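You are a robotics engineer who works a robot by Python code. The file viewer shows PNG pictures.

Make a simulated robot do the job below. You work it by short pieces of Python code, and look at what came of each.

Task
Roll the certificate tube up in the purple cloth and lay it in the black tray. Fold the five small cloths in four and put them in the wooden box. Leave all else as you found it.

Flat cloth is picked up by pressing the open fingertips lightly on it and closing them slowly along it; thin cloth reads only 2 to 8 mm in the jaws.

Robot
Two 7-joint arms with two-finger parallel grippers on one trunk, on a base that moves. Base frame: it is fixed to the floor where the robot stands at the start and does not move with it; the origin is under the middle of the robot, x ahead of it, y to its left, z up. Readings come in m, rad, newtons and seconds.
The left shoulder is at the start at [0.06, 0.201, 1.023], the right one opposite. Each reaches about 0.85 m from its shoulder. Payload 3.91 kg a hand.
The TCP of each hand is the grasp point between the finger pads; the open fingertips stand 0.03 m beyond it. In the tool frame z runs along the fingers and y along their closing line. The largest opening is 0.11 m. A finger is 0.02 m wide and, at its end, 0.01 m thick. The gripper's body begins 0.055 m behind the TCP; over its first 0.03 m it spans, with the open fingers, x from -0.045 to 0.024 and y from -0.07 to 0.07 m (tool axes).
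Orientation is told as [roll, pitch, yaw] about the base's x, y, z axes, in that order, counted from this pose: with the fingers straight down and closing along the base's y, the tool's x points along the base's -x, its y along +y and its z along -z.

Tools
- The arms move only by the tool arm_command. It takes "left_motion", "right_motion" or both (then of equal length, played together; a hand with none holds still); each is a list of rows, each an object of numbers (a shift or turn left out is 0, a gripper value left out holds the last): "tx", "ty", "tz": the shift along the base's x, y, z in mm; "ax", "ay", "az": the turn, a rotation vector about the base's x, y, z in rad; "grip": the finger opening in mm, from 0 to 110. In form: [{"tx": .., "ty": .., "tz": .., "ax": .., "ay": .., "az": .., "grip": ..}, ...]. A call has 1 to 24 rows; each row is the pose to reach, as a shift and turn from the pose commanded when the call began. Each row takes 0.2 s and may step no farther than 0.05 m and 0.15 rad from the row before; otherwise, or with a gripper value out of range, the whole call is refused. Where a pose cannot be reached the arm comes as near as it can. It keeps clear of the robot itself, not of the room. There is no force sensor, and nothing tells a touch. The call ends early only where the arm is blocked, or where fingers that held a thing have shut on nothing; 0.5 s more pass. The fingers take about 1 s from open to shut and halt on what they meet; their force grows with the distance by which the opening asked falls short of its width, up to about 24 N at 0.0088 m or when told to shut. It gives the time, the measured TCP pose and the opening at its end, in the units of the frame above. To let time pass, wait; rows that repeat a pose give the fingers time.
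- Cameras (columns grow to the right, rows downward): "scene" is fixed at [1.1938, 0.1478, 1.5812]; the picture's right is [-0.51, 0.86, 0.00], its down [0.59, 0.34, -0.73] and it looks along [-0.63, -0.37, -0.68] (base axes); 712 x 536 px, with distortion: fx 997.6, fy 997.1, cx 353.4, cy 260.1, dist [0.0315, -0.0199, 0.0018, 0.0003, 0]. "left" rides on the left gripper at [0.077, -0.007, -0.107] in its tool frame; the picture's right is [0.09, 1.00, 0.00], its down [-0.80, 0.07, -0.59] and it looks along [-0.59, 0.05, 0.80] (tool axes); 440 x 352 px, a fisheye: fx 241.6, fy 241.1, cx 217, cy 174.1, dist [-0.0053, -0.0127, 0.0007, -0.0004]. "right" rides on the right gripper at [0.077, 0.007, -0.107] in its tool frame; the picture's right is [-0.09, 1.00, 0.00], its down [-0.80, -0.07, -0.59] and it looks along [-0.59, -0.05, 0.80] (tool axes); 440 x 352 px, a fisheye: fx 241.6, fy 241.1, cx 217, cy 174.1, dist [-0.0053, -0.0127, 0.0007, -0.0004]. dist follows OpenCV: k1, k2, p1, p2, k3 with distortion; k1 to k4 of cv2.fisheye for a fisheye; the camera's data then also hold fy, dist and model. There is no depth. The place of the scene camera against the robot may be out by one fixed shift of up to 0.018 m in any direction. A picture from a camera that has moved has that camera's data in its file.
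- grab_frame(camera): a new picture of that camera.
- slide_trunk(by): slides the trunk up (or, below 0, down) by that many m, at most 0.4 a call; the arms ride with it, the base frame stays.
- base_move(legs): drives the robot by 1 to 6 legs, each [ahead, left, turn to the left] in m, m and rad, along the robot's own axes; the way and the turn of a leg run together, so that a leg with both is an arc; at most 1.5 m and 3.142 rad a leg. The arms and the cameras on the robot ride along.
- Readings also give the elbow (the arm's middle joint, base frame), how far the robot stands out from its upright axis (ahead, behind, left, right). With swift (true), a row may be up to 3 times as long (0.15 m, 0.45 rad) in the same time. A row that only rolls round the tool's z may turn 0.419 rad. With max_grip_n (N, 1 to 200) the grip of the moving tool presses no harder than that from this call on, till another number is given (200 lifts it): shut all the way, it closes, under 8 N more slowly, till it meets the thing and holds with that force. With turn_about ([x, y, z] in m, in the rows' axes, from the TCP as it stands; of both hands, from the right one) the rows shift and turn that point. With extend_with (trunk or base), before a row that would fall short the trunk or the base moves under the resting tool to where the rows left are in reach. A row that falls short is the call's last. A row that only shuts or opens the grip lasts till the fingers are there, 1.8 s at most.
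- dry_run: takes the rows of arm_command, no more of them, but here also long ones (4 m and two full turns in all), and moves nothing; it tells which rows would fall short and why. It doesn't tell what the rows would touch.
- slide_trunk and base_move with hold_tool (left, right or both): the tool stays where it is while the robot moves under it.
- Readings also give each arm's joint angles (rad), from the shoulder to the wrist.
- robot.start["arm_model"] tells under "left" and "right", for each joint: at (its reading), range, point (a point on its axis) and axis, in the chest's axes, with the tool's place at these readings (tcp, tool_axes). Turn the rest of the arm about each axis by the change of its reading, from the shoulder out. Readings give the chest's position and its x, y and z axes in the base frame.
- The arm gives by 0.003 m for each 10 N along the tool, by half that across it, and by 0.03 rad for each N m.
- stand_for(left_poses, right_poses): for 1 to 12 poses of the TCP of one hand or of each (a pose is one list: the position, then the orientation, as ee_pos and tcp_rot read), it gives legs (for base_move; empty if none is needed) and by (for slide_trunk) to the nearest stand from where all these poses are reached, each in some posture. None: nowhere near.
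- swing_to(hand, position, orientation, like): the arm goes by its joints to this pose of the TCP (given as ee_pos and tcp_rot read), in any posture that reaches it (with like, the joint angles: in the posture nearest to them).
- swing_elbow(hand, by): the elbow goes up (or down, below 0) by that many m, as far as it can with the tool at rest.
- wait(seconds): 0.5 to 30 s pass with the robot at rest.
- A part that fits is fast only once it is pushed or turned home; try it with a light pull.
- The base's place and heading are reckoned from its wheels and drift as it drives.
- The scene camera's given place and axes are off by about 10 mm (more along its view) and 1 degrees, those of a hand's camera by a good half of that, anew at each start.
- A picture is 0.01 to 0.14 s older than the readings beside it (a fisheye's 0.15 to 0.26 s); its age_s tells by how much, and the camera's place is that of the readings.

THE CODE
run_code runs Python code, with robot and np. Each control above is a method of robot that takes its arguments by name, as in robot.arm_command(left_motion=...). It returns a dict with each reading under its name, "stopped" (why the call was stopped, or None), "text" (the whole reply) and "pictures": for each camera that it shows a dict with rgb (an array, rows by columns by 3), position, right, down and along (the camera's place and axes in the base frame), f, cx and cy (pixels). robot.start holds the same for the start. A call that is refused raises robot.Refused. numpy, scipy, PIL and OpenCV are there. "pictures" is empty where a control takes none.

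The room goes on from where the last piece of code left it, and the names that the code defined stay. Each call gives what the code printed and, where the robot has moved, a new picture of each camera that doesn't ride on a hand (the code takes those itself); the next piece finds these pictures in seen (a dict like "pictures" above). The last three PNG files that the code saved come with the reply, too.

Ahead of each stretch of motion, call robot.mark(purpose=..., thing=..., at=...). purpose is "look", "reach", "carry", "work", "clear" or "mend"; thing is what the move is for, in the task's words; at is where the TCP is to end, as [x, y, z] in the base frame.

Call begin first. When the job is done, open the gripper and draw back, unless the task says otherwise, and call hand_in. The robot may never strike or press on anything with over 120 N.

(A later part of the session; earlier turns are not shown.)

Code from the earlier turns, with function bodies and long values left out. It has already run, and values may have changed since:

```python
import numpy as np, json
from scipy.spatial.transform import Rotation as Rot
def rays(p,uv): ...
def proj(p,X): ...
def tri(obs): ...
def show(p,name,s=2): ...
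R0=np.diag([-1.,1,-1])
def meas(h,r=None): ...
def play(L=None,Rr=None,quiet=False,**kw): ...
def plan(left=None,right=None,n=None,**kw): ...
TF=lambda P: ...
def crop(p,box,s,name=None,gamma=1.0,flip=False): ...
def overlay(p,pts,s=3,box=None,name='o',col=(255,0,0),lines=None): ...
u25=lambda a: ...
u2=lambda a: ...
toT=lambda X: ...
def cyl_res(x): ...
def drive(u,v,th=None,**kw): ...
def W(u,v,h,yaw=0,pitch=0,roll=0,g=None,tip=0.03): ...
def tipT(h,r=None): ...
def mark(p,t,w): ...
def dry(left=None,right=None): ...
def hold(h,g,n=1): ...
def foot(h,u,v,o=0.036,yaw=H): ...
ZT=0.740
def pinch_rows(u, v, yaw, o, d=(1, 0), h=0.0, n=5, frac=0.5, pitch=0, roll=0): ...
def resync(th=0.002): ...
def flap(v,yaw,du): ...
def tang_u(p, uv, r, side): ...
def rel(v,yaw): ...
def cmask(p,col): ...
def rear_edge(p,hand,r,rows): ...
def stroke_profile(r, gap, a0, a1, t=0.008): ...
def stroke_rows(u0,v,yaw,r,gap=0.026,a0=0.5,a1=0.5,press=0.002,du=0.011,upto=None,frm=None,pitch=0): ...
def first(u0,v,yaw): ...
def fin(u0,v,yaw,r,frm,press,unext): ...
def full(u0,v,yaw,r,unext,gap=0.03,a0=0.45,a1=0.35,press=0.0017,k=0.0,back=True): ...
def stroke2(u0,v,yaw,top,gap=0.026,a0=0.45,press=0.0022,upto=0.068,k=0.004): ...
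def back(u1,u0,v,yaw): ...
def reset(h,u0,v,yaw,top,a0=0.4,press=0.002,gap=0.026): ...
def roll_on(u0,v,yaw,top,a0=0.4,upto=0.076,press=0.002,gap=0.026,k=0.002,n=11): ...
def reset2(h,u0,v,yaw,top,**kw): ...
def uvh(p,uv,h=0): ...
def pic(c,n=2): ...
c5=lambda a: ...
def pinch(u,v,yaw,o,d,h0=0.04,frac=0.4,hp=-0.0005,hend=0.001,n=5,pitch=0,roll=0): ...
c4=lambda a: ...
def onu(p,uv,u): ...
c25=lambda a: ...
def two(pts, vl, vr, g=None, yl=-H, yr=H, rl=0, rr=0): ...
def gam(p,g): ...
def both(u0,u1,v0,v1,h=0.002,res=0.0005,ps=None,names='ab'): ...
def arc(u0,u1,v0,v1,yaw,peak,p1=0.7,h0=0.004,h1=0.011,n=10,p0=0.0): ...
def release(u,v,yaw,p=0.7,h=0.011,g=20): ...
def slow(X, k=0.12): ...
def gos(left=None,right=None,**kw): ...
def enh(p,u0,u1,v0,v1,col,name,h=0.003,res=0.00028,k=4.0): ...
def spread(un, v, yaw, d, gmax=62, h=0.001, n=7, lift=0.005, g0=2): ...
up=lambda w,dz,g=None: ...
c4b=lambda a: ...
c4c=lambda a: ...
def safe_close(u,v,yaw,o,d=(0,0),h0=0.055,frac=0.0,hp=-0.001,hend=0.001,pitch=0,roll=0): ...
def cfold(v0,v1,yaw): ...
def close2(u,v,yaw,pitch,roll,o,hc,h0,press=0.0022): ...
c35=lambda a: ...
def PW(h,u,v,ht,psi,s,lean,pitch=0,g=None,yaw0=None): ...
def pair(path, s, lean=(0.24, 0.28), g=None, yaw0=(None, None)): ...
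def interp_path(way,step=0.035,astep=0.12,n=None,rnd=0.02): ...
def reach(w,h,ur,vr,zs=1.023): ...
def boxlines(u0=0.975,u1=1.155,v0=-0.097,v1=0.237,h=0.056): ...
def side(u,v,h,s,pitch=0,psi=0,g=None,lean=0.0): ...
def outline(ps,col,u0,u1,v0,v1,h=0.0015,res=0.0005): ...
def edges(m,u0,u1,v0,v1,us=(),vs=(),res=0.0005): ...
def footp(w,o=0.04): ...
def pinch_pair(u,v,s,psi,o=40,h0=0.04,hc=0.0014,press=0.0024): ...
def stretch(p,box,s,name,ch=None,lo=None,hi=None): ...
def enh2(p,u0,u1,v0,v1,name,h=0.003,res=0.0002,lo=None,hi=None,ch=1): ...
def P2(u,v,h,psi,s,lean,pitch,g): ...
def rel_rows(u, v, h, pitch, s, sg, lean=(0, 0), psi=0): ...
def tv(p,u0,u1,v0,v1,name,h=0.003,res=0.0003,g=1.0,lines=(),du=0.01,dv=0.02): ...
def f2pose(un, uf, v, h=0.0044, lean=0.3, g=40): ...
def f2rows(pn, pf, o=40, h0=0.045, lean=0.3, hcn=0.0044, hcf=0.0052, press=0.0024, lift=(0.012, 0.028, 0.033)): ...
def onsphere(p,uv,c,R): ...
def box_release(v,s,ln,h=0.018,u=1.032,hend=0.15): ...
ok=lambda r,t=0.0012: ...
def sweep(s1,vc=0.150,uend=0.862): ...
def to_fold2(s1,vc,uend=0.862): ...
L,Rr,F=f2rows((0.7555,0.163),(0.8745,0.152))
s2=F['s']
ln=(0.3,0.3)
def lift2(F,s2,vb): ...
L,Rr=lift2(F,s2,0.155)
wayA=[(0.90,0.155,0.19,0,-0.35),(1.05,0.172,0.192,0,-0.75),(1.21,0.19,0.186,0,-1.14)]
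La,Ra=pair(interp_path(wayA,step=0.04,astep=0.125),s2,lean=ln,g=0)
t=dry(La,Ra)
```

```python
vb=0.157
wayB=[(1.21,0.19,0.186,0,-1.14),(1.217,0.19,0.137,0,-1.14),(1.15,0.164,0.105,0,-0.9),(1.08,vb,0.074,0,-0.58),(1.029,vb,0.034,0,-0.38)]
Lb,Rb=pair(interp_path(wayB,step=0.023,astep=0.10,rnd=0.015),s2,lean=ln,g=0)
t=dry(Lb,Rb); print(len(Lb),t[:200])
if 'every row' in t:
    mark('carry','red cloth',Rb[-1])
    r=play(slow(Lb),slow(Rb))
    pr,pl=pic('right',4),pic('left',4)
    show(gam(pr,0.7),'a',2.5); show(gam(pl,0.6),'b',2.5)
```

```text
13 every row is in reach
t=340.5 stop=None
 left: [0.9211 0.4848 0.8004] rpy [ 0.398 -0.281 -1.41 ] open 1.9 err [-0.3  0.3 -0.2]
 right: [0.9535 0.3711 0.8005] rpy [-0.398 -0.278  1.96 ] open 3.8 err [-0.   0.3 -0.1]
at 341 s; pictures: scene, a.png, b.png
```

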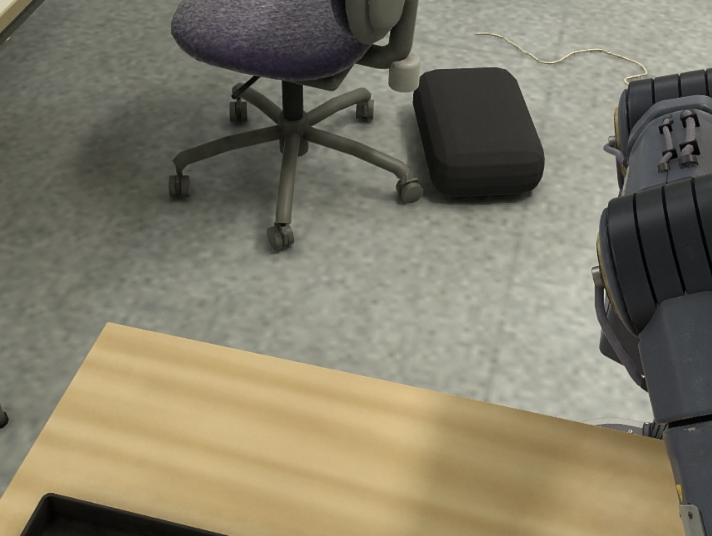

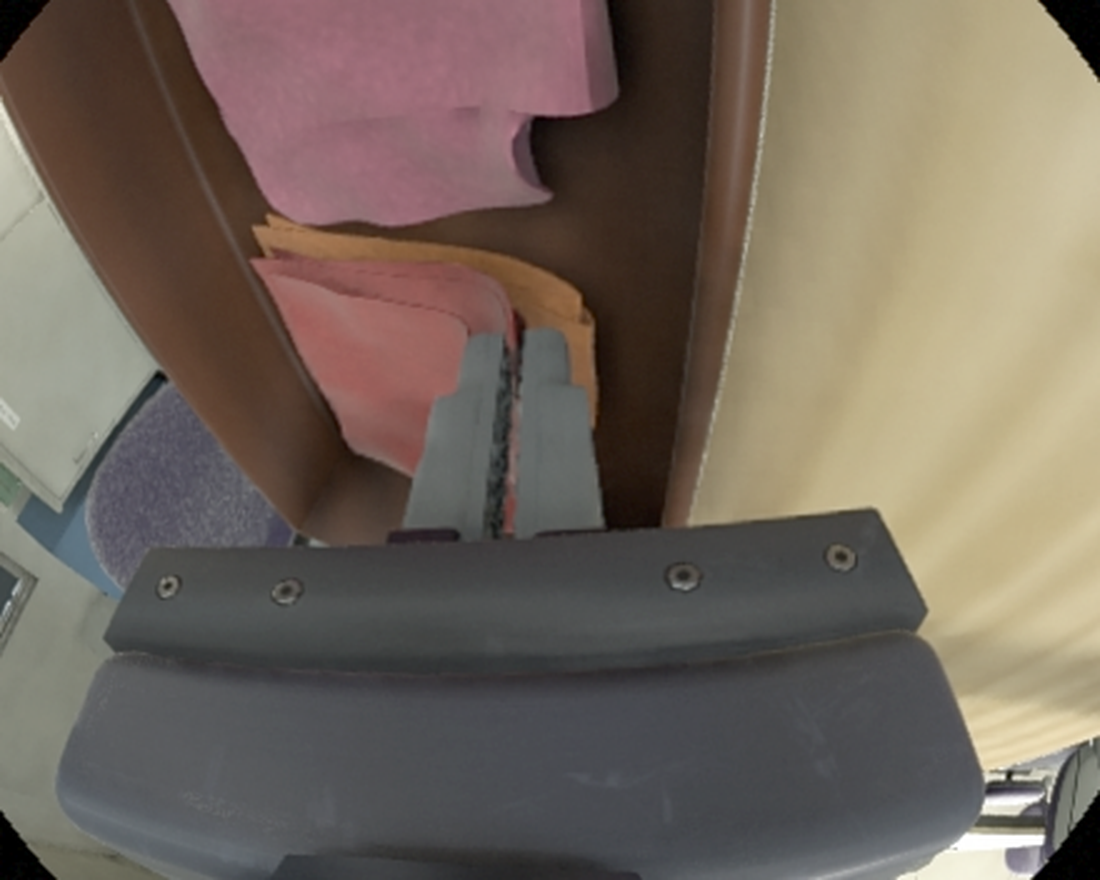

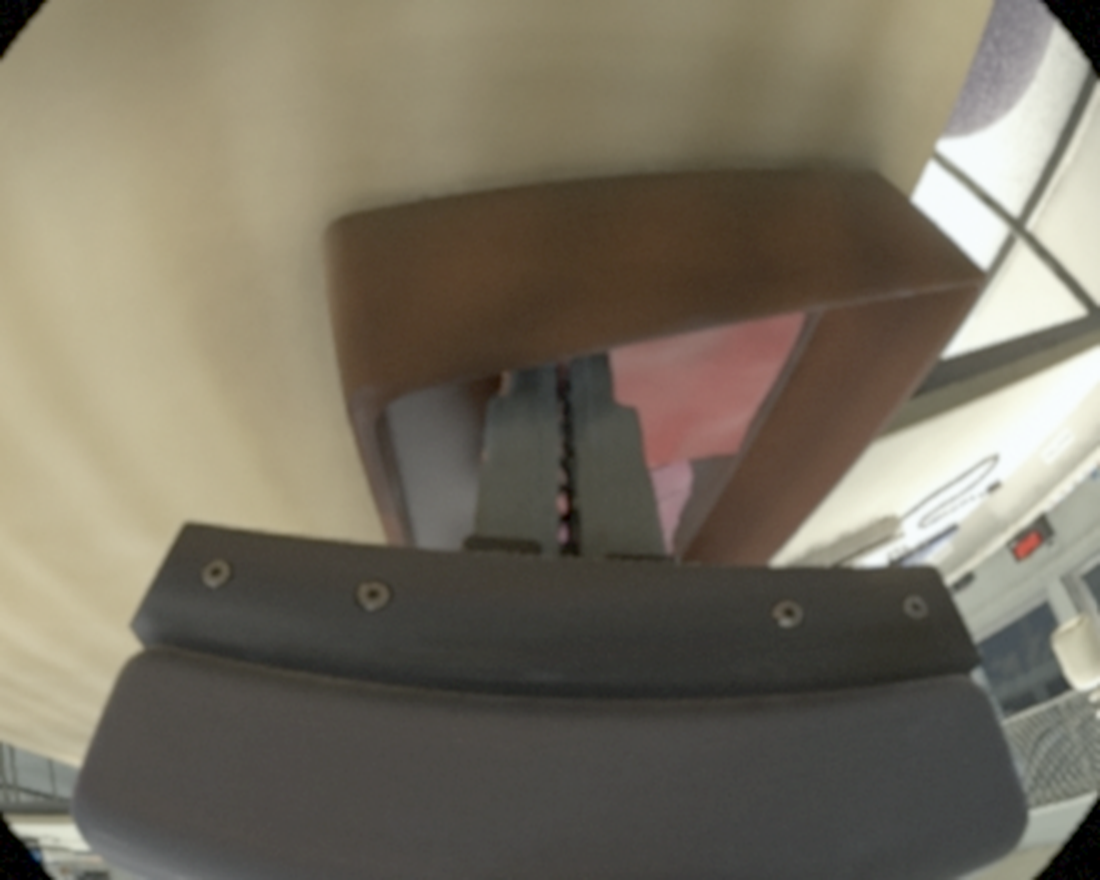

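```python
crop(pic('right',10),(90,75,250,195),6.5,'c',0.65)
def box_release(v,s,ln,h=0.018,u=1.032,p=-0.33,hend=0.15):
    path=[(u,v,h+0.001,0,p,18),(u,v,h+0.002,0,p,18),(u-0.003,v,h+0.007,0,p,18),(u-0.010,v,h+0.019,0,p,18),(u-0.016,v,h+0.043,0,p,20),(u-0.02,v,max(0.095,h+0.07),0,p,26),(u-0.024,v,0.132,0,p,34),(u-0.027,v,hend,0,p,40)]
    return pair(path,s,lean=ln)
L,Rr=box_release(vb,s2,ln,h=0.034,u=1.029,p=-0.38)
mark('clear','red cloth',Rr[-1])
r=play(slow(L),slow(Rr))
pr,pl=pic('right',6),pic('left',6)
tv(pr,0.96,1.19,-0.10,0.26,'a',h=0.02,res=0.00035,g=0.7,du=0.02); tv(pl,0.96,1.19,-0.10,0.26,'b',h=0.02,res=0.00035,g=0.6,du=0.02)
```

```text
t=342.9 stop=None
 left: [0.8953 0.4773 0.9163] rpy [ 0.398 -0.281 -1.408] open 40.3 err [-0.1  0.1 -0.3]
 right: [0.9275 0.3639 0.9164] rpy [-0.396 -0.276  1.96 ] open 39.9 err [-0.   0.4 -0.2]
at 343 s; pictures: scene, c.png, a.png, b.png
```

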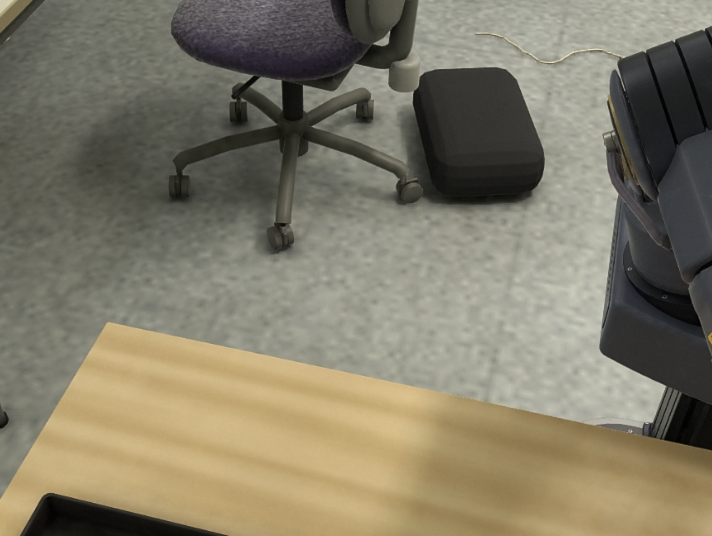

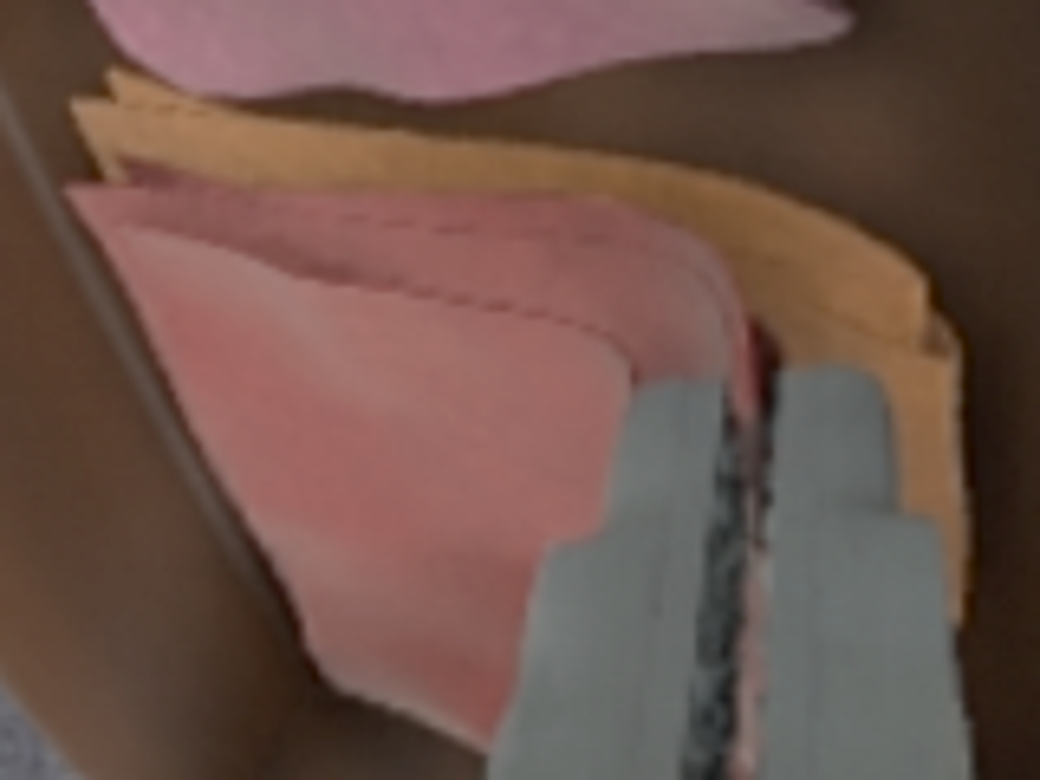

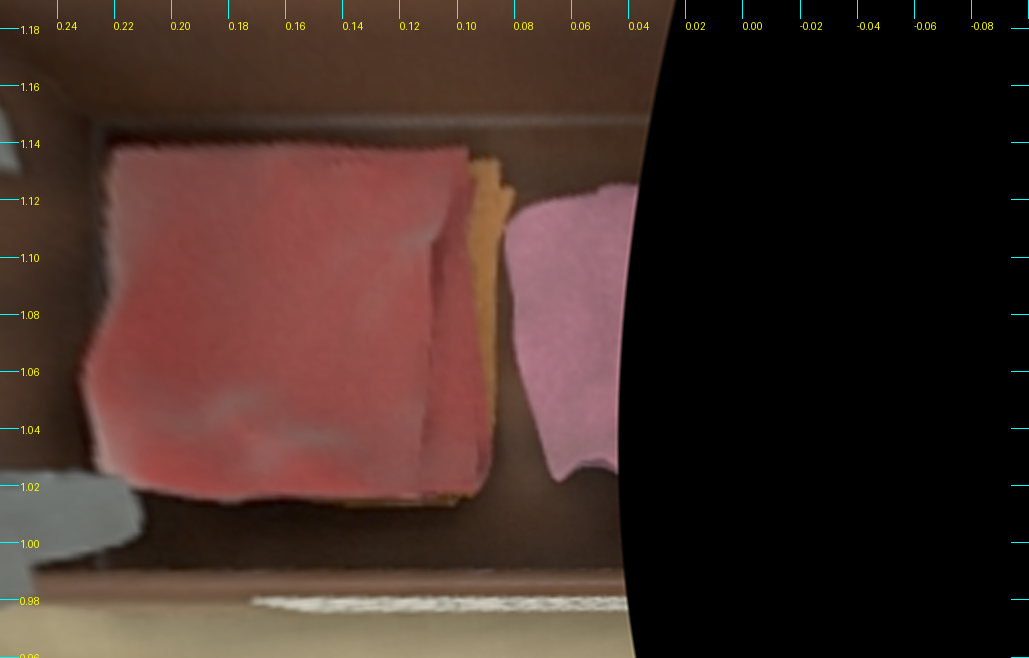

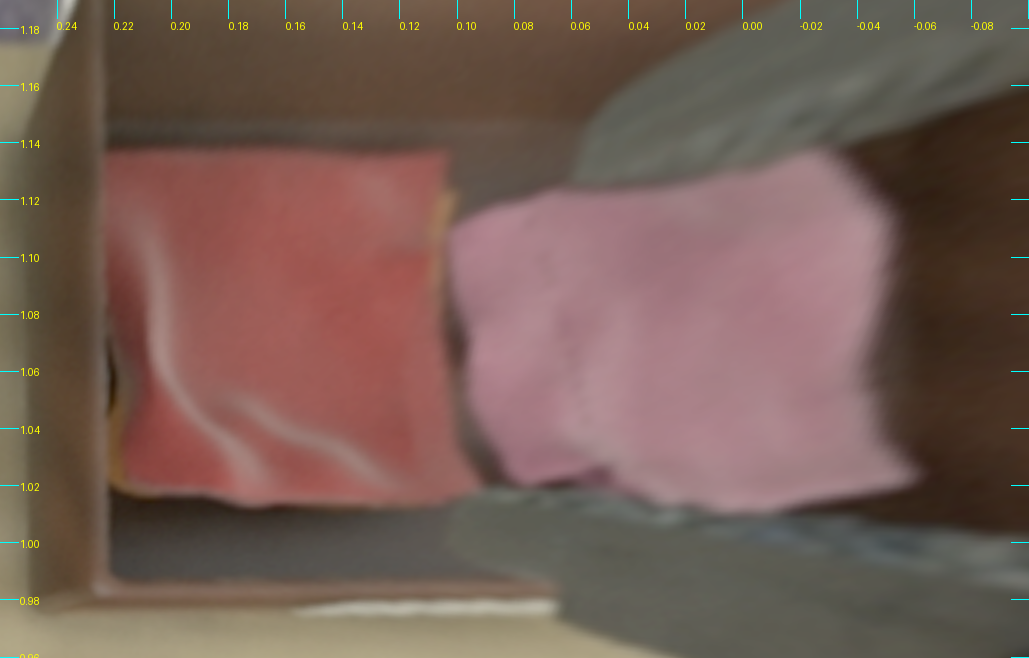

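```python
l,r_=side(0.684,0.750,0.05,0.222,g=40)
mark('reach','green cloth',r_)
r=drive(0.33,0.51)
lm,rm=side(0.80,0.665,0.125,0.19,pitch=-0.12,g=40,lean=0.1)
L,Rr=plan([lm,l],[rm,r_],step=0.04,astep=0.12,rnd=0.05)
t=dry(L,Rr); print(len(L),t[:400])
pr,pl=pic('right',3),pic('left',3)
show(pr,'c',2)
```

```text
base [0.3298 0.5091 0.    ] 0.2773 [0.1741, 0.5794, 0.283] None
12 every row is in reach
at 345 s; pictures: scene, c.png
```

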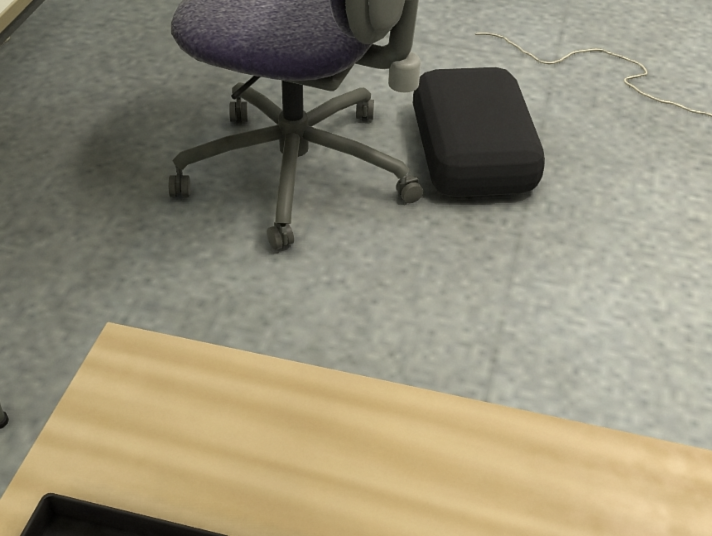

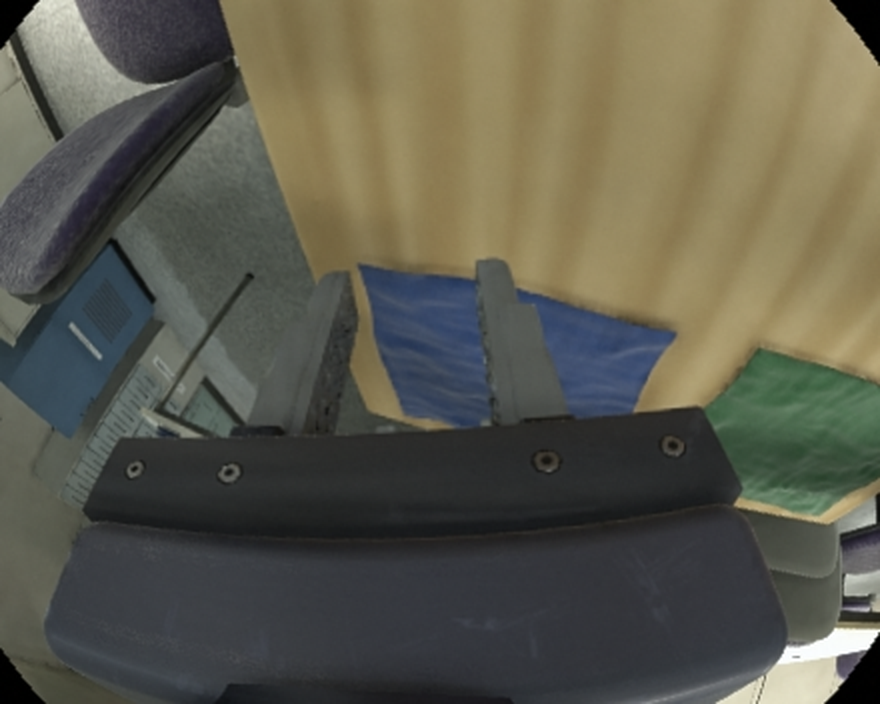

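```python
o=toT(pr['position']); print(o)
for uv in ((790,645),(835,625),(838,530),(755,520),(770,620)):
    d=rays(pr,[u2(uv)])[0]; dT=toT(np.array(pr['position'])+d)-o
    print(uv,[np.round(o+dT*(v-o[1])/dT[1]-[0,0,ZT],2).tolist() for v in (0.93,0.98,1.1,1.3)])
vol=[[TF([u,0.98,ZT+h]) for u,h in ((0.60,0.0),(0.78,0.0),(0.78,0.3),(0.60,0.3),(0.60,0.0))]]
overlay(gam(pr,0.8),None,s=5,box=(290,200,440,352),name='a',lines=vol,col=(255,0,0))
```

```text
[0.9485082  0.35575831 0.98552077]
(790, 645) [[0.55, 0.93, 0.17], [0.52, 0.98, 0.16], [0.43, 1.1, 0.15], [0.29, 1.3, 0.12]]
(835, 625) [[0.47, 0.93, 0.14], [0.43, 0.98, 0.13], [0.33, 1.1, 0.11], [0.16, 1.3, 0.07]]
(838, 530) [[0.48, 0.93, -0.0], [0.44, 0.98, -0.02], [0.34, 1.1, -0.08], [0.18, 1.3, -0.16]]
(755, 520) [[0.64, 0.93, 0.01], [0.61, 0.98, -0.02], [0.55, 1.1, -0.07], [0.44, 1.3, -0.15]]
(770, 620) [[0.59, 0.93, 0.14], [0.56, 0.98, 0.13], [0.49, 1.1, 0.11], [0.36, 1.3, 0.07]]
at 345 s; pictures: a.png
```

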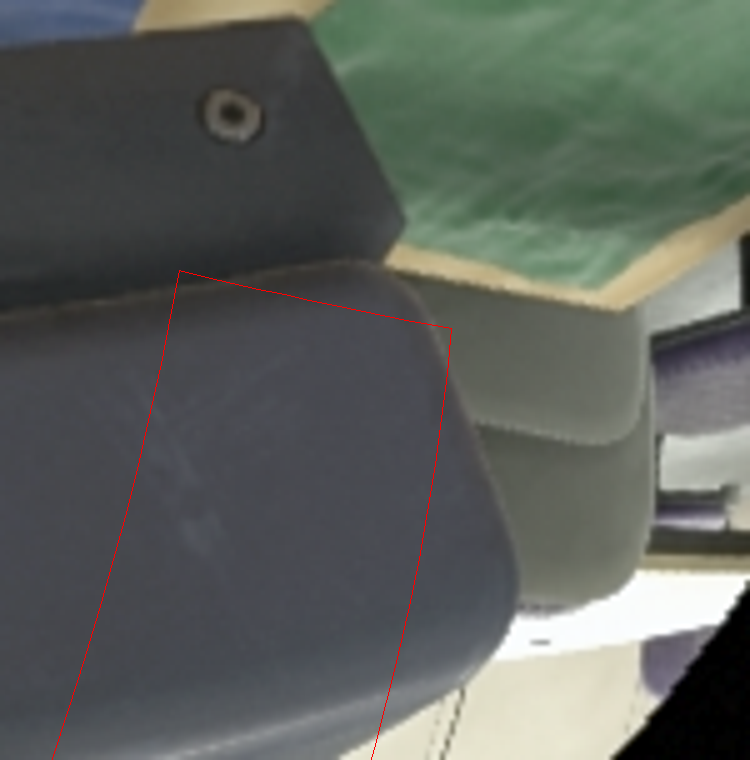

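```python
def cam_at(p,hand,pos,rpy):
    p0,Q0=meas(hand); Q=Rot.from_euler('xyz',rpy).as_matrix()@R0; T=Q@Q0.T
    q=dict(p); q['position']=np.array(pos)+T@(np.array(p['position'])-p0)
    for k in ('right','down','along'): q[k]=T@np.array(p[k])
    return q
q1=cam_at(pr,'right',[0.8309,0.3334,0.9523],[-0.366,-0.283,1.949])
q2=cam_at(pr,'right',[0.7891,0.2588,0.9522],[-0.361,-0.267,1.941])
q3=cam_at(pl,'left',[0.7992,0.3835,0.8019],[-0.002,-0.298,-2.953])
def rayinfo(q,uv):
    o=toT(q['position']); dT=toT(np.array(q['position'])+rays(q,[uv])[0])-o
    return [np.round(o+dT*(v-o[1])/dT[1]-[0,0,ZT],2).tolist() for v in (0.95,1.05,1.15,1.3)]
print('now right edge',rayinfo(pr,u2((838,560))))
print('now top',rayinfo(pr,u2((795,645))))
for nm,uv in (('left',(1027,750)),('right',(1085,745)),('top',(1055,812))): print('q1',nm,rayinfo(q1,u25(uv)))
for nm,uv in (('left',(822,620)),('right',(862,610)),('top',(840,662))): print('q2',nm,rayinfo(q2,u2(uv)))
for nm,uv in (('a',(50,535)),('b',(100,510)),('top',(70,585))): print('q3',nm,rayinfo(q3,u2(uv)))
```

```text
now right edge [[0.46, 0.95, 0.04], [0.38, 1.05, 0.0], [0.3, 1.15, -0.03], [0.18, 1.3, -0.09]]
now top [[0.53, 0.95, 0.17], [0.46, 1.05, 0.15], [0.39, 1.15, 0.14], [0.28, 1.3, 0.12]]
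q1 left [[0.11, 0.95, 0.07], [0.03, 1.05, 0.05], [-0.05, 1.15, 0.03], [-0.16, 1.3, -0.01]]
q1 right [[-0.06, 0.95, 0.06], [-0.15, 1.05, 0.03], [-0.25, 1.15, 0.01], [-0.39, 1.3, -0.03]]
q1 top [[0.01, 0.95, 0.19], [-0.08, 1.05, 0.18], [-0.17, 1.15, 0.17], [-0.3, 1.3, 0.15]]
q2 left [[-0.0, 0.95, 0.1], [-0.08, 1.05, 0.08], [-0.16, 1.15, 0.06], [-0.27, 1.3, 0.03]]
q2 right [[-0.15, 0.95, 0.07], [-0.24, 1.05, 0.05], [-0.33, 1.15, 0.03], [-0.47, 1.3, -0.01]]
q2 top [[-0.09, 0.95, 0.2], [-0.17, 1.05, 0.19], [-0.26, 1.15, 0.19], [-0.39, 1.3, 0.17]]
q3 a [[0.19, 0.95, 0.05], [0.1, 1.05, 0.03], [-0.0, 1.15, 0.02], [-0.15, 1.3, 0.0]]
q3 b [[0.05, 0.95, -0.07], [-0.07, 1.05, -0.1], [-0.18, 1.15, -0.12], [-0.36, 1.3, -0.16]]
q3 top [[0.09, 0.95, 0.13], [-0.02, 1.05, 0.13], [-0.13, 1.15, 0.13], [-0.29, 1.3, 0.13]]
at 345 s; pictures: none, as the robot has not moved
```

```python
cands={k:v for k,v in list(globals().items()) if isinstance(v,dict) and 'rgb' in v and 'position' in v and not k.startswith('_')}
for c,v in robot.start['pictures'].items(): cands['start_'+c]=v
o=np.array(pr['position']); d=rays(pr,[u2((815,600))])[0]
good=[]
for k,v in cands.items():
    try:
        X=o+d*0.9; uv=proj(v,np.array([X]))[0]; fr=(X-np.array(v['position']))@np.array(v['along'])
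        inside=fr>0 and 0<uv[0]<v['rgb'].shape[1] and 0<uv[1]<v['rgb'].shape[0]
        print(k,np.round(toT(v['position']),2),np.round(uv),inside)
        if inside: good.append(k)
    except Exception as e: print(k,e)
print(good)
```

```text
p [ 0.79 -0.07  1.02] [330. 302.] True
ps [ 1.2  -0.17  1.57] [-10000. -10000.] False
PL1 [0.37 0.33 1.26] [471.  85.] False
PR1 [ 0.35 -0.24  1.21] [523.  91.] False
q [0.79 0.24 1.03] [-10000. -10000.] False
pr [0.95 0.36 0.99] [407. 300.] True
q2 [ 0.79 -0.07  1.02] [329. 302.] True
sc [ 1.2  -0.17  1.57] [-10000. -10000.] False
pA [ 0.73 -0.03  0.97] [403. 327.] True
pl [0.95 0.68 0.98] [-10000. -10000.] False
q1 [ 0.85 -0.01  1.02] [345. 299.] True
q3 [0.98 0.15 0.88] [-26. 246.] False
start_scene [ 1.19 -0.18  1.58] [-10000. -10000.] False
start_right [ 0.17 -0.35  1.07] [-10000. -10000.] False
start_left [ 0.34 -0.14  1.11] [-10000. -10000.] False
['p', 'pr', 'q2', 'pA', 'q1']
at 345 s; pictures: none, as the robot has not moved
```

```python
pr_a=pr
lm,rm=side(0.885,0.535,0.15,0.13,pitch=-0.36,g=40,lean=0.27)
mark('reach','green cloth',r_)
r=gos([lm],[rm])
pr=pic('right',4)
crop(pr_a,(350,240,440,340),8,'a',0.8); crop(pr,(350,240,440,340),8,'b',0.8)
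```

```text
t=346.6 stop=None
 left: [0.6763 0.8237 0.9168] rpy [ 0.374 -0.255 -1.398] open 40.3 err [-0.5  1.  -0.3]
 right: [0.7162 0.6825 0.9174] rpy [-0.372 -0.248  1.946] open 39.9 err [-0.3  0.3  0.3]
at 347 s; pictures: scene, a.png, b.png
```

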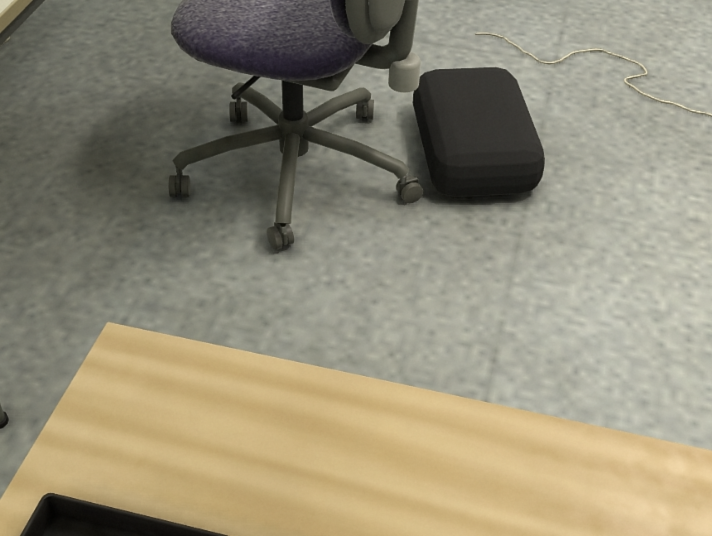

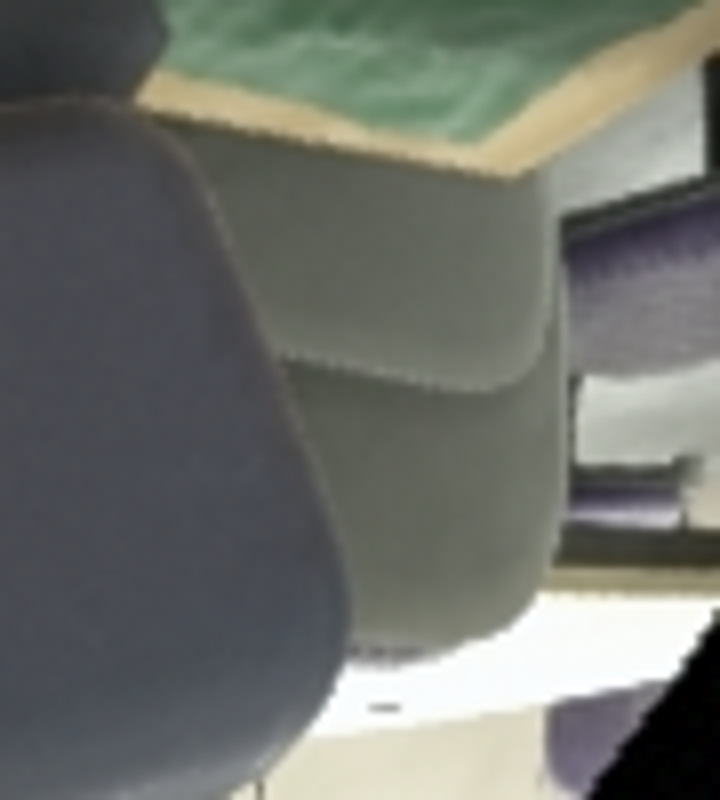

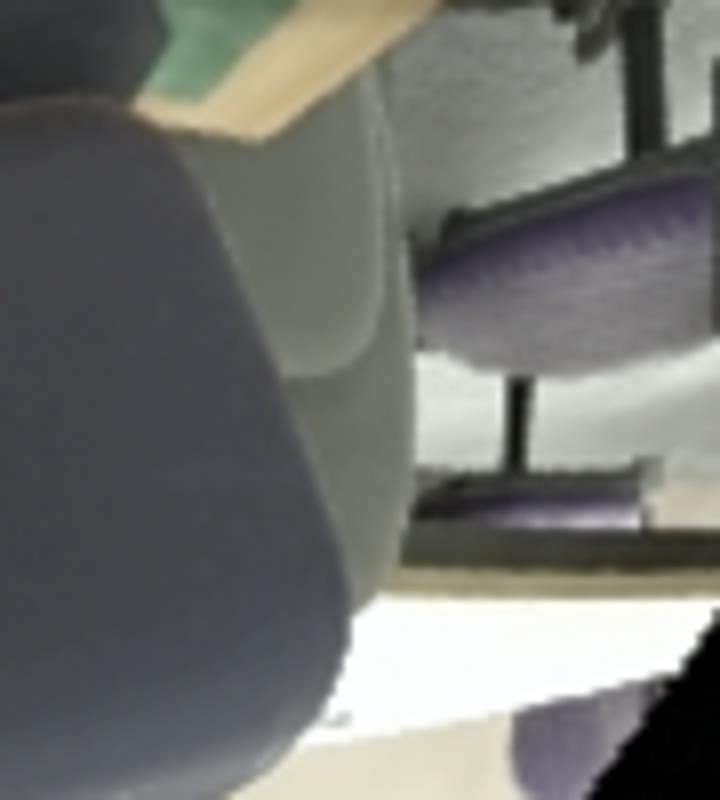

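```python
c8=lambda a:(np.array(a)+.5)/8-.5+(350,240)
for nm,a,b in (('inner shell corner',(530,365),(362,350)),('right edge',(566,450),(412,440)),('top corner',(535,605),(385,590)),('table corner',(518,180),(262,142))):
    X,e=tri([(pr_a,c8(a)),(pr,c8(b))]); print(nm,np.round(toT(X)-[0,0,ZT],3),np.round(e,4))
```

```text
inner shell corner [ 0.293  1.178 -0.022] [0.0025 0.0025]
right edge [0.231 1.213 0.01 ] [0.0027 0.0027]
top corner [0.243 1.208 0.093] [0.0051 0.0051]
table corner [ 0.514  0.915 -0.003] [0.0011 0.0011]
at 347 s; pictures: none, as the robot has not moved
```

```python
lm,rm=side(0.76,0.69,0.115,0.20,pitch=-0.1,g=40,lean=0.07)
L,Rr=plan([lm,l],[rm,r_],step=0.04,astep=0.12,rnd=0.05)
t=dry(L,Rr); print(len(L),t[:200])
if 'every row' in t:
    r=play(slow(L),slow(Rr))
    pr,pl=pic('right',4),pic('left',4)
    B=(0.52,0.86,0.58,0.92)
    tv(pr,*B,'a',h=0.0015,res=0.0004,du=0.02); tv(pl,*B,'b',h=0.0015,res=0.0004,g=0.75,du=0.02)
    for m in outline((pr,pl),'green',*B): print(edges(m,*B,us=(0.58,0.63,0.665,0.70,0.75,0.80),vs=(0.635,0.66,0.69,0.72,0.75,0.78,0.81,0.84,0.865)))
```

```text
10 every row is in reach
t=349.8 stop=None
 left: [0.4247 1.0147 0.8196] rpy [ 0.002  0.002 -1.297] open 40.3 err [ 0.2  0.3 -0.4]
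 right: [0.4848 0.801  0.8195] rpy [-0.002  0.     1.847] open 39.9 err [ 0.   0.3 -0.5]
{'u0.580': (0.6293, 0.7532), 'u0.630': (0.6228, 0.6968), 'u0.665': (0.6178, 0.7528), 'u0.700': (0.6158, 0.7528), 'u0.750': (0.6173, 0.6768), 'u0.800': (0.6173, 0.7468), 'v0.635': (0.5438, 0.8028), 'v0.660': (0.5468, 0.8032), 'v0.690': (0.5508, 0.8058), 'v0.720': (0.5542, 0.8122), 'v0.750': (0.5548, 0.7432)}
{'u0.580': (0.7423, 0.8838), 'u0.630': (0.8182, 0.8818), 'u0.665': (0.7378, 0.8798), 'u0.700': (0.7383, 0.8768), 'u0.750': (0.8212, 0.8718), 'u0.800': (0.7448, 0.8732), 'v0.750': (0.5542, 0.8148), 'v0.780': (0.5552, 0.8142), 'v0.810': (0.5598, 0.8128), 'v0.840': (0.5588, 0.8108), 'v0.865': (0.5548, 0.8118)}
at 350 s; pictures: scene, a.png, b.png
```

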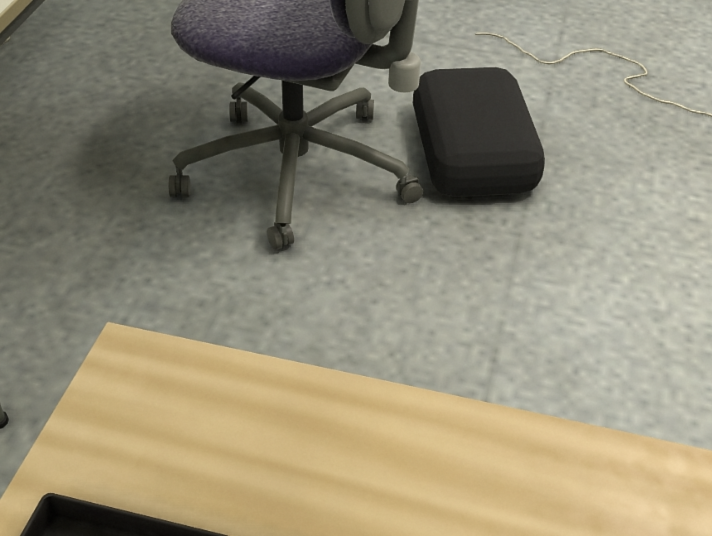

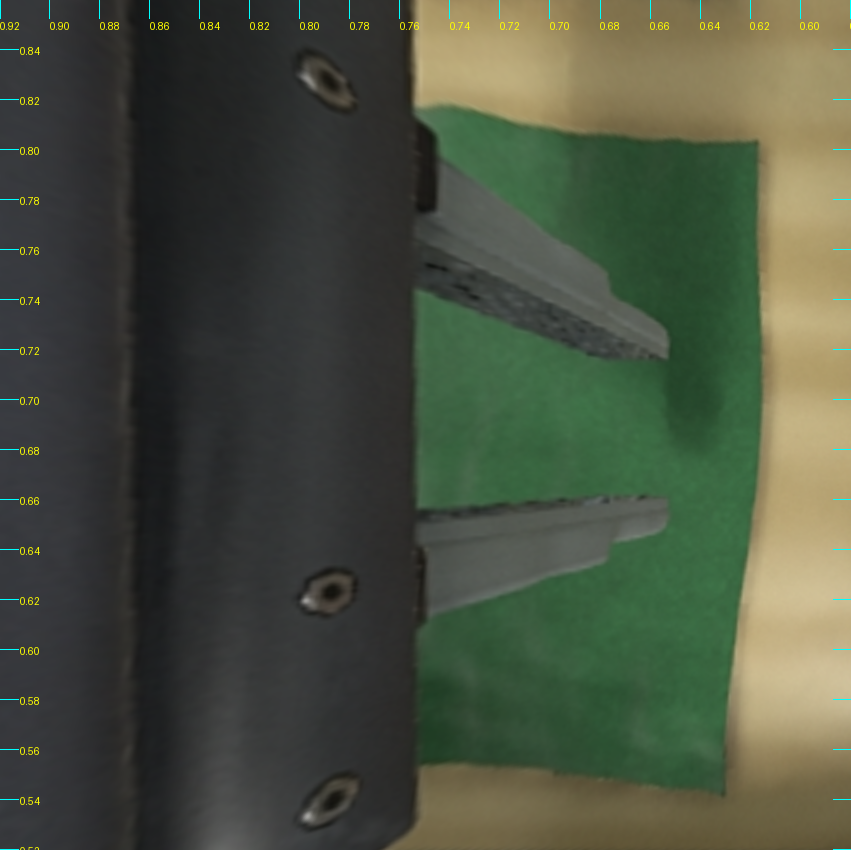

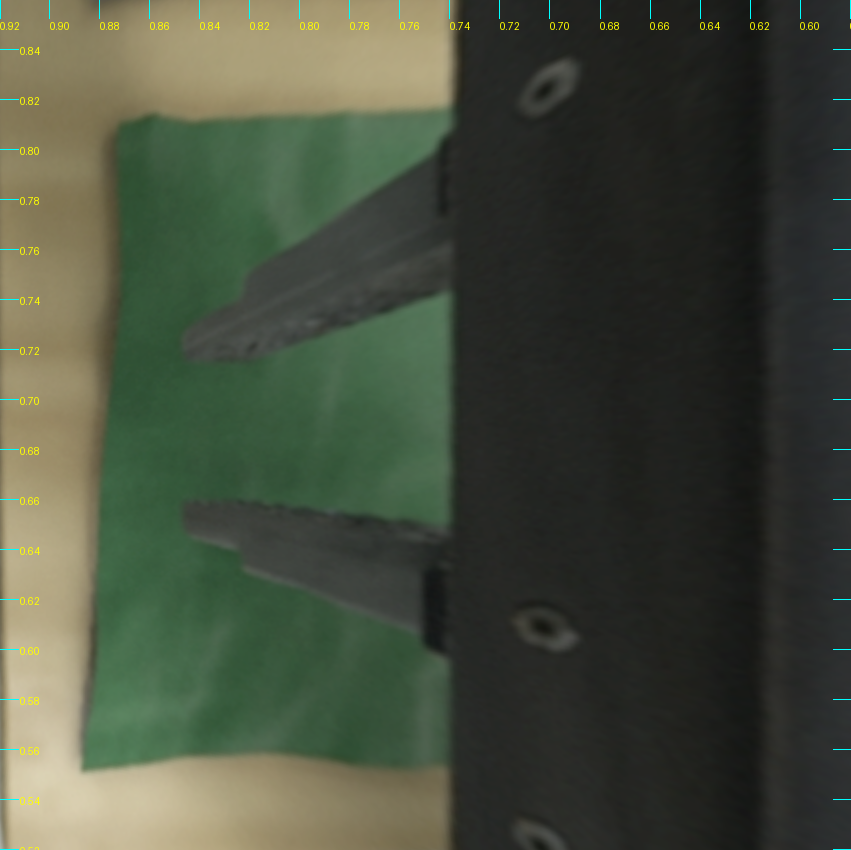

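```python
gc=dict(u=0.678,v=0.7475,s=0.222,psi=-0.048)
L,Rr=pinch_pair(gc['u'],gc['v'],gc['s'],gc['psi'],h0=0.05)
L2,R2=pair([(gc['u'],gc['v'],h,gc['psi'],0,0) for h in (0.012,0.028,0.031)],gc['s'],lean=(0,0))
mark('reach','green cloth',Rr[-1])
r=play(L+L2,Rr+R2)
pr,pl=pic('right',3),pic('left',3)
show(pr,'a',2); show(gam(pl,0.75),'b',2)
```

```text
t=354.8 stop=None
 left: [0.4247 1.0118 0.8009] rpy [ 0.    0.   -1.34] open 2.3 err [ 0.1  0.1 -0.1]
 right: [0.4747 0.7961 0.801 ] rpy [0.    0.002 1.801] open 2.3 err [0.2 0.7 0. ]
at 355 s; pictures: scene, a.png, b.png
```

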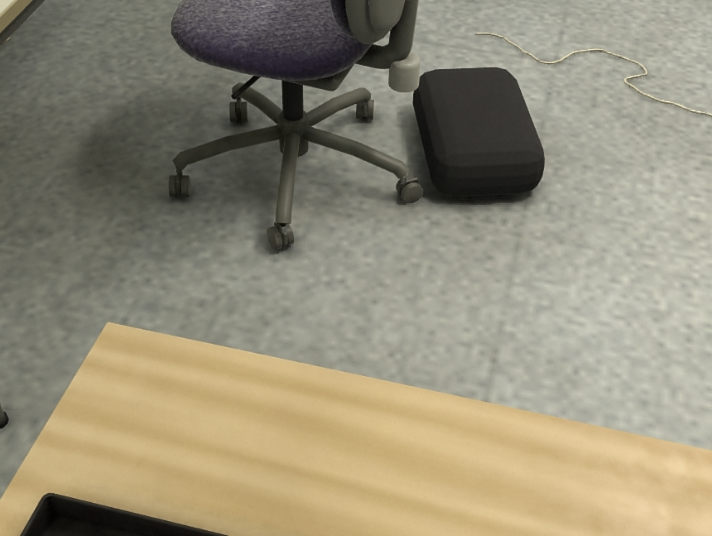

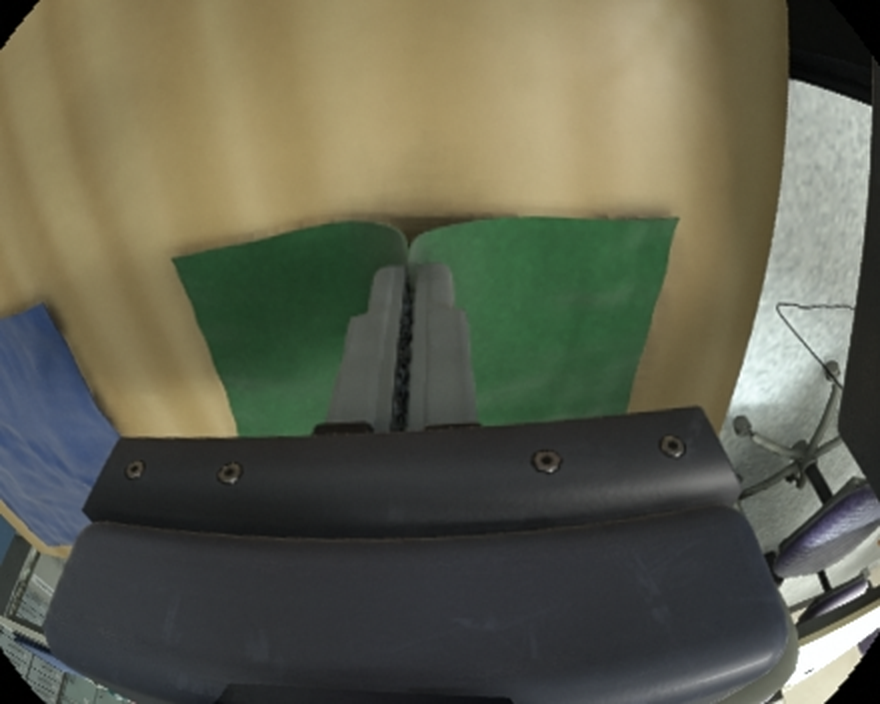

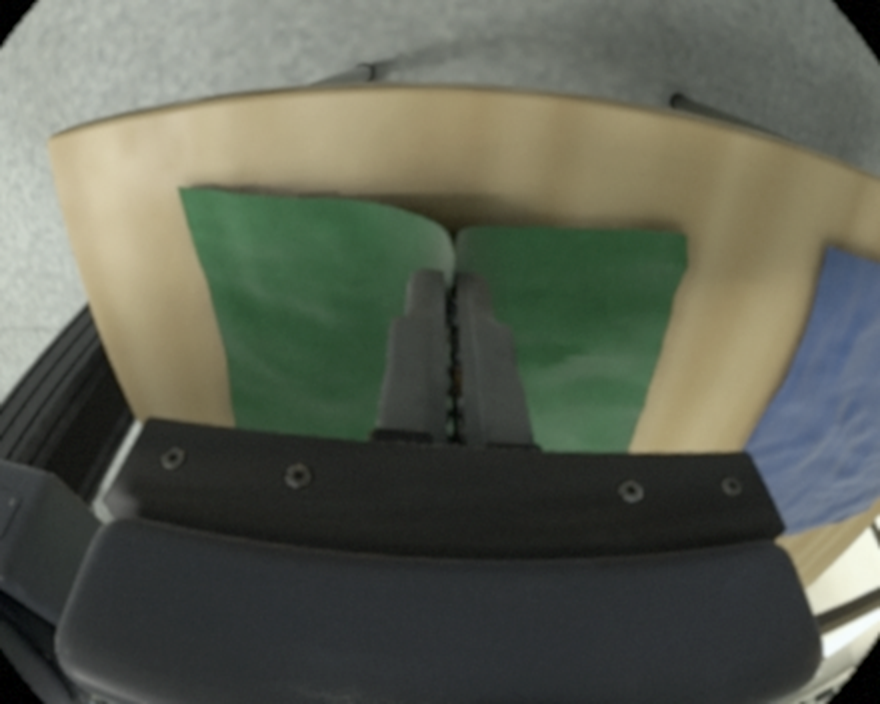

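```python
s1=gc['s']-0.001
way=[(gc['u'],gc['v'],0.031,gc['psi'],0),(gc['u'],gc['v']-0.002,0.125,gc['psi'],0.02),(0.672,0.68,0.15,-0.03,0.12),(0.658,0.54,0.147,0.002,0.25)]
L,Rr=pair(interp_path(way,step=0.032,astep=0.1,rnd=0.025),s1,lean=(0,0),g=0)
t=dry(L,Rr); print(len(L),t[:200])
if 'every row' in t:
    mark('work','green cloth',Rr[-1])
    r=play(L,Rr)
    if ok(r):
        mark('carry','green cloth',TF([0.66,-0.07,ZT+0.175]))
        r=drive(0.33,0.01)
    print(tipT('left'),tipT('right'),r['left_opening'],r['right_opening'])
    pr,pl=pic('right',3),pic('left',3)
    tray=[[TF([u,v,ZT+0.027]) for u,v in ((1.18,-0.132),(0.752,-0.132),(0.752,-0.568))]]
    overlay(pr,None,s=2,name='a',lines=boxlines(u1=1.164)+tray,col=(255,0,0)); overlay(gam(pl,0.75),None,s=2,name='b',lines=boxlines(u1=1.164)+tray,col=(255,0,0))
```

```text
11 every row is in reach
t=358.2 stop=None
 left: [0.4632 0.8074 0.9156] rpy [-0.251  0.    -1.293] open 2.3 err [-0.4  0.7 -0.5]
 right: [0.524  0.595  0.9159] rpy [0.25  0.005 1.848] open 2.3 err [ 0.   0.9 -0.2]
base [0.3326 0.0044 0.    ] 0.2882 [0.3163, 0.0955, 0.291] None
[0.66011158 0.14946122 0.1469403 ] [ 0.66351942 -0.0715873   0.1469403 ] 0.0023 0.0023
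at 362 s; pictures: scene, a.png, b.png
```

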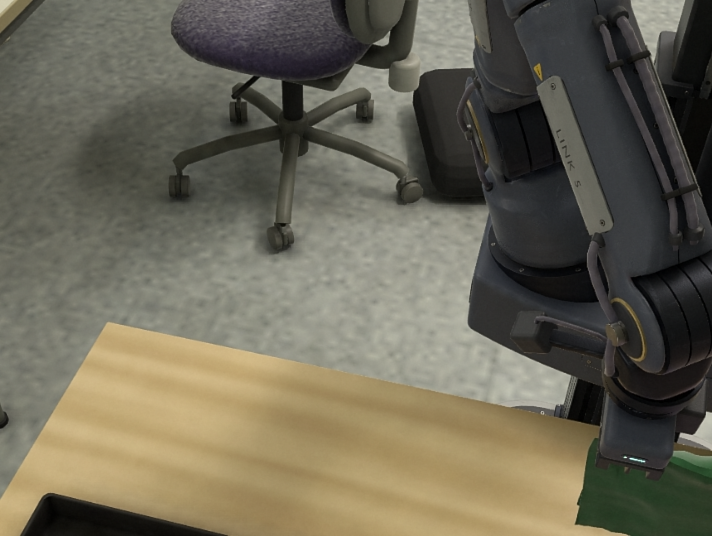

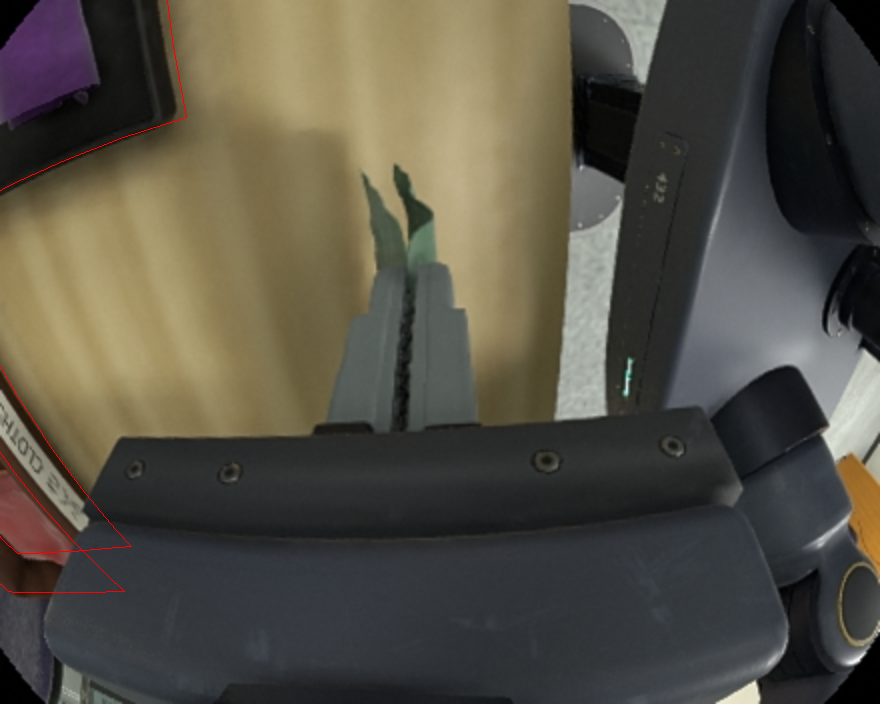

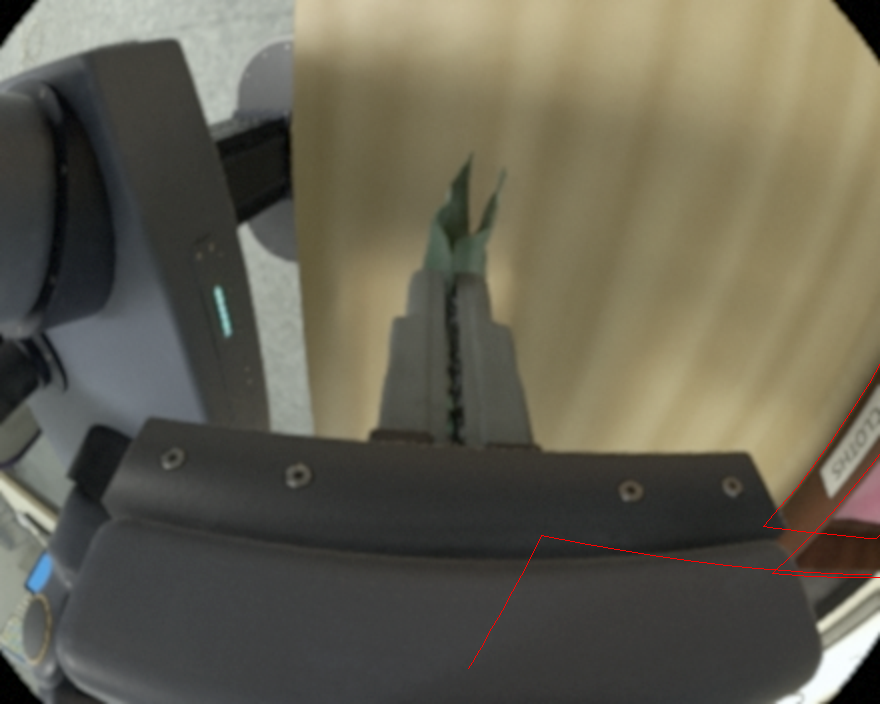

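```python
vc=0.04
def sweep(s1,vc,uend=0.862):
    c0=(tipT('left')+tipT('right'))/2; dl=tipT('left')-tipT('right'); ps0=np.arctan2(-dl[0],dl[1])
    wayB=[(c0[0],c0[1],c0[2],ps0,0.25),(0.674,vc,0.131,ps0*0.8,0.25),(0.778,vc,0.100,0,0.33),(0.817,vc,0.061,0,0.42),(uend,vc,0.012,0,0.47)]
    return pair(interp_path(wayB,step=0.022,rnd=0.015),s1,lean=(0,0),g=0)
Lb,Rb=sweep(s1,vc)
t=dry(Lb,Rb); print(len(Lb),t[:200])
if 'every row' in t:
    mark('work','green cloth',Rb[-1])
    r=play(slow(Lb),slow(Rb))
    pr,pl=pic('right',8),pic('left',8)
    crop(pl,(100,75,240,222),6,'a',0.6); crop(pr,(195,75,340,215),6,'b',0.65)
    B=(0.70,0.93,-0.13,0.21)
    for m in outline((pr,pl),'green',*B,h=0.003): print(edges(m,*B,vs=[vc+x for x in (-0.115,-0.09,-0.06,-0.03,0,0.03,0.06,0.09,0.115)]))
```

```text
13 every row is in reach
t=364.8 stop=None
 left: [0.8012 0.3846 0.7785] rpy [-0.464 -0.003 -1.295] open 2.3 err [-0.6  2.  -0.2]
 right: [0.8613 0.1717 0.778 ] rpy [0.473 0.    1.848] open 2.3 err [-0.5  1.8 -0.7]
{'v-0.075': (0.7533, 0.8548), 'v-0.050': (0.7508, 0.8392), 'v-0.020': (0.7538, 0.8372), 'v0.010': (0.7523, 0.8352), 'v0.040': (0.7508, 0.7852)}
{'v0.070': (0.7503, 0.8302), 'v0.100': (0.7538, 0.8348), 'v0.130': (0.7568, 0.8378), 'v0.155': (0.7518, 0.8498)}
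at 365 s; pictures: scene, a.png, b.png
```

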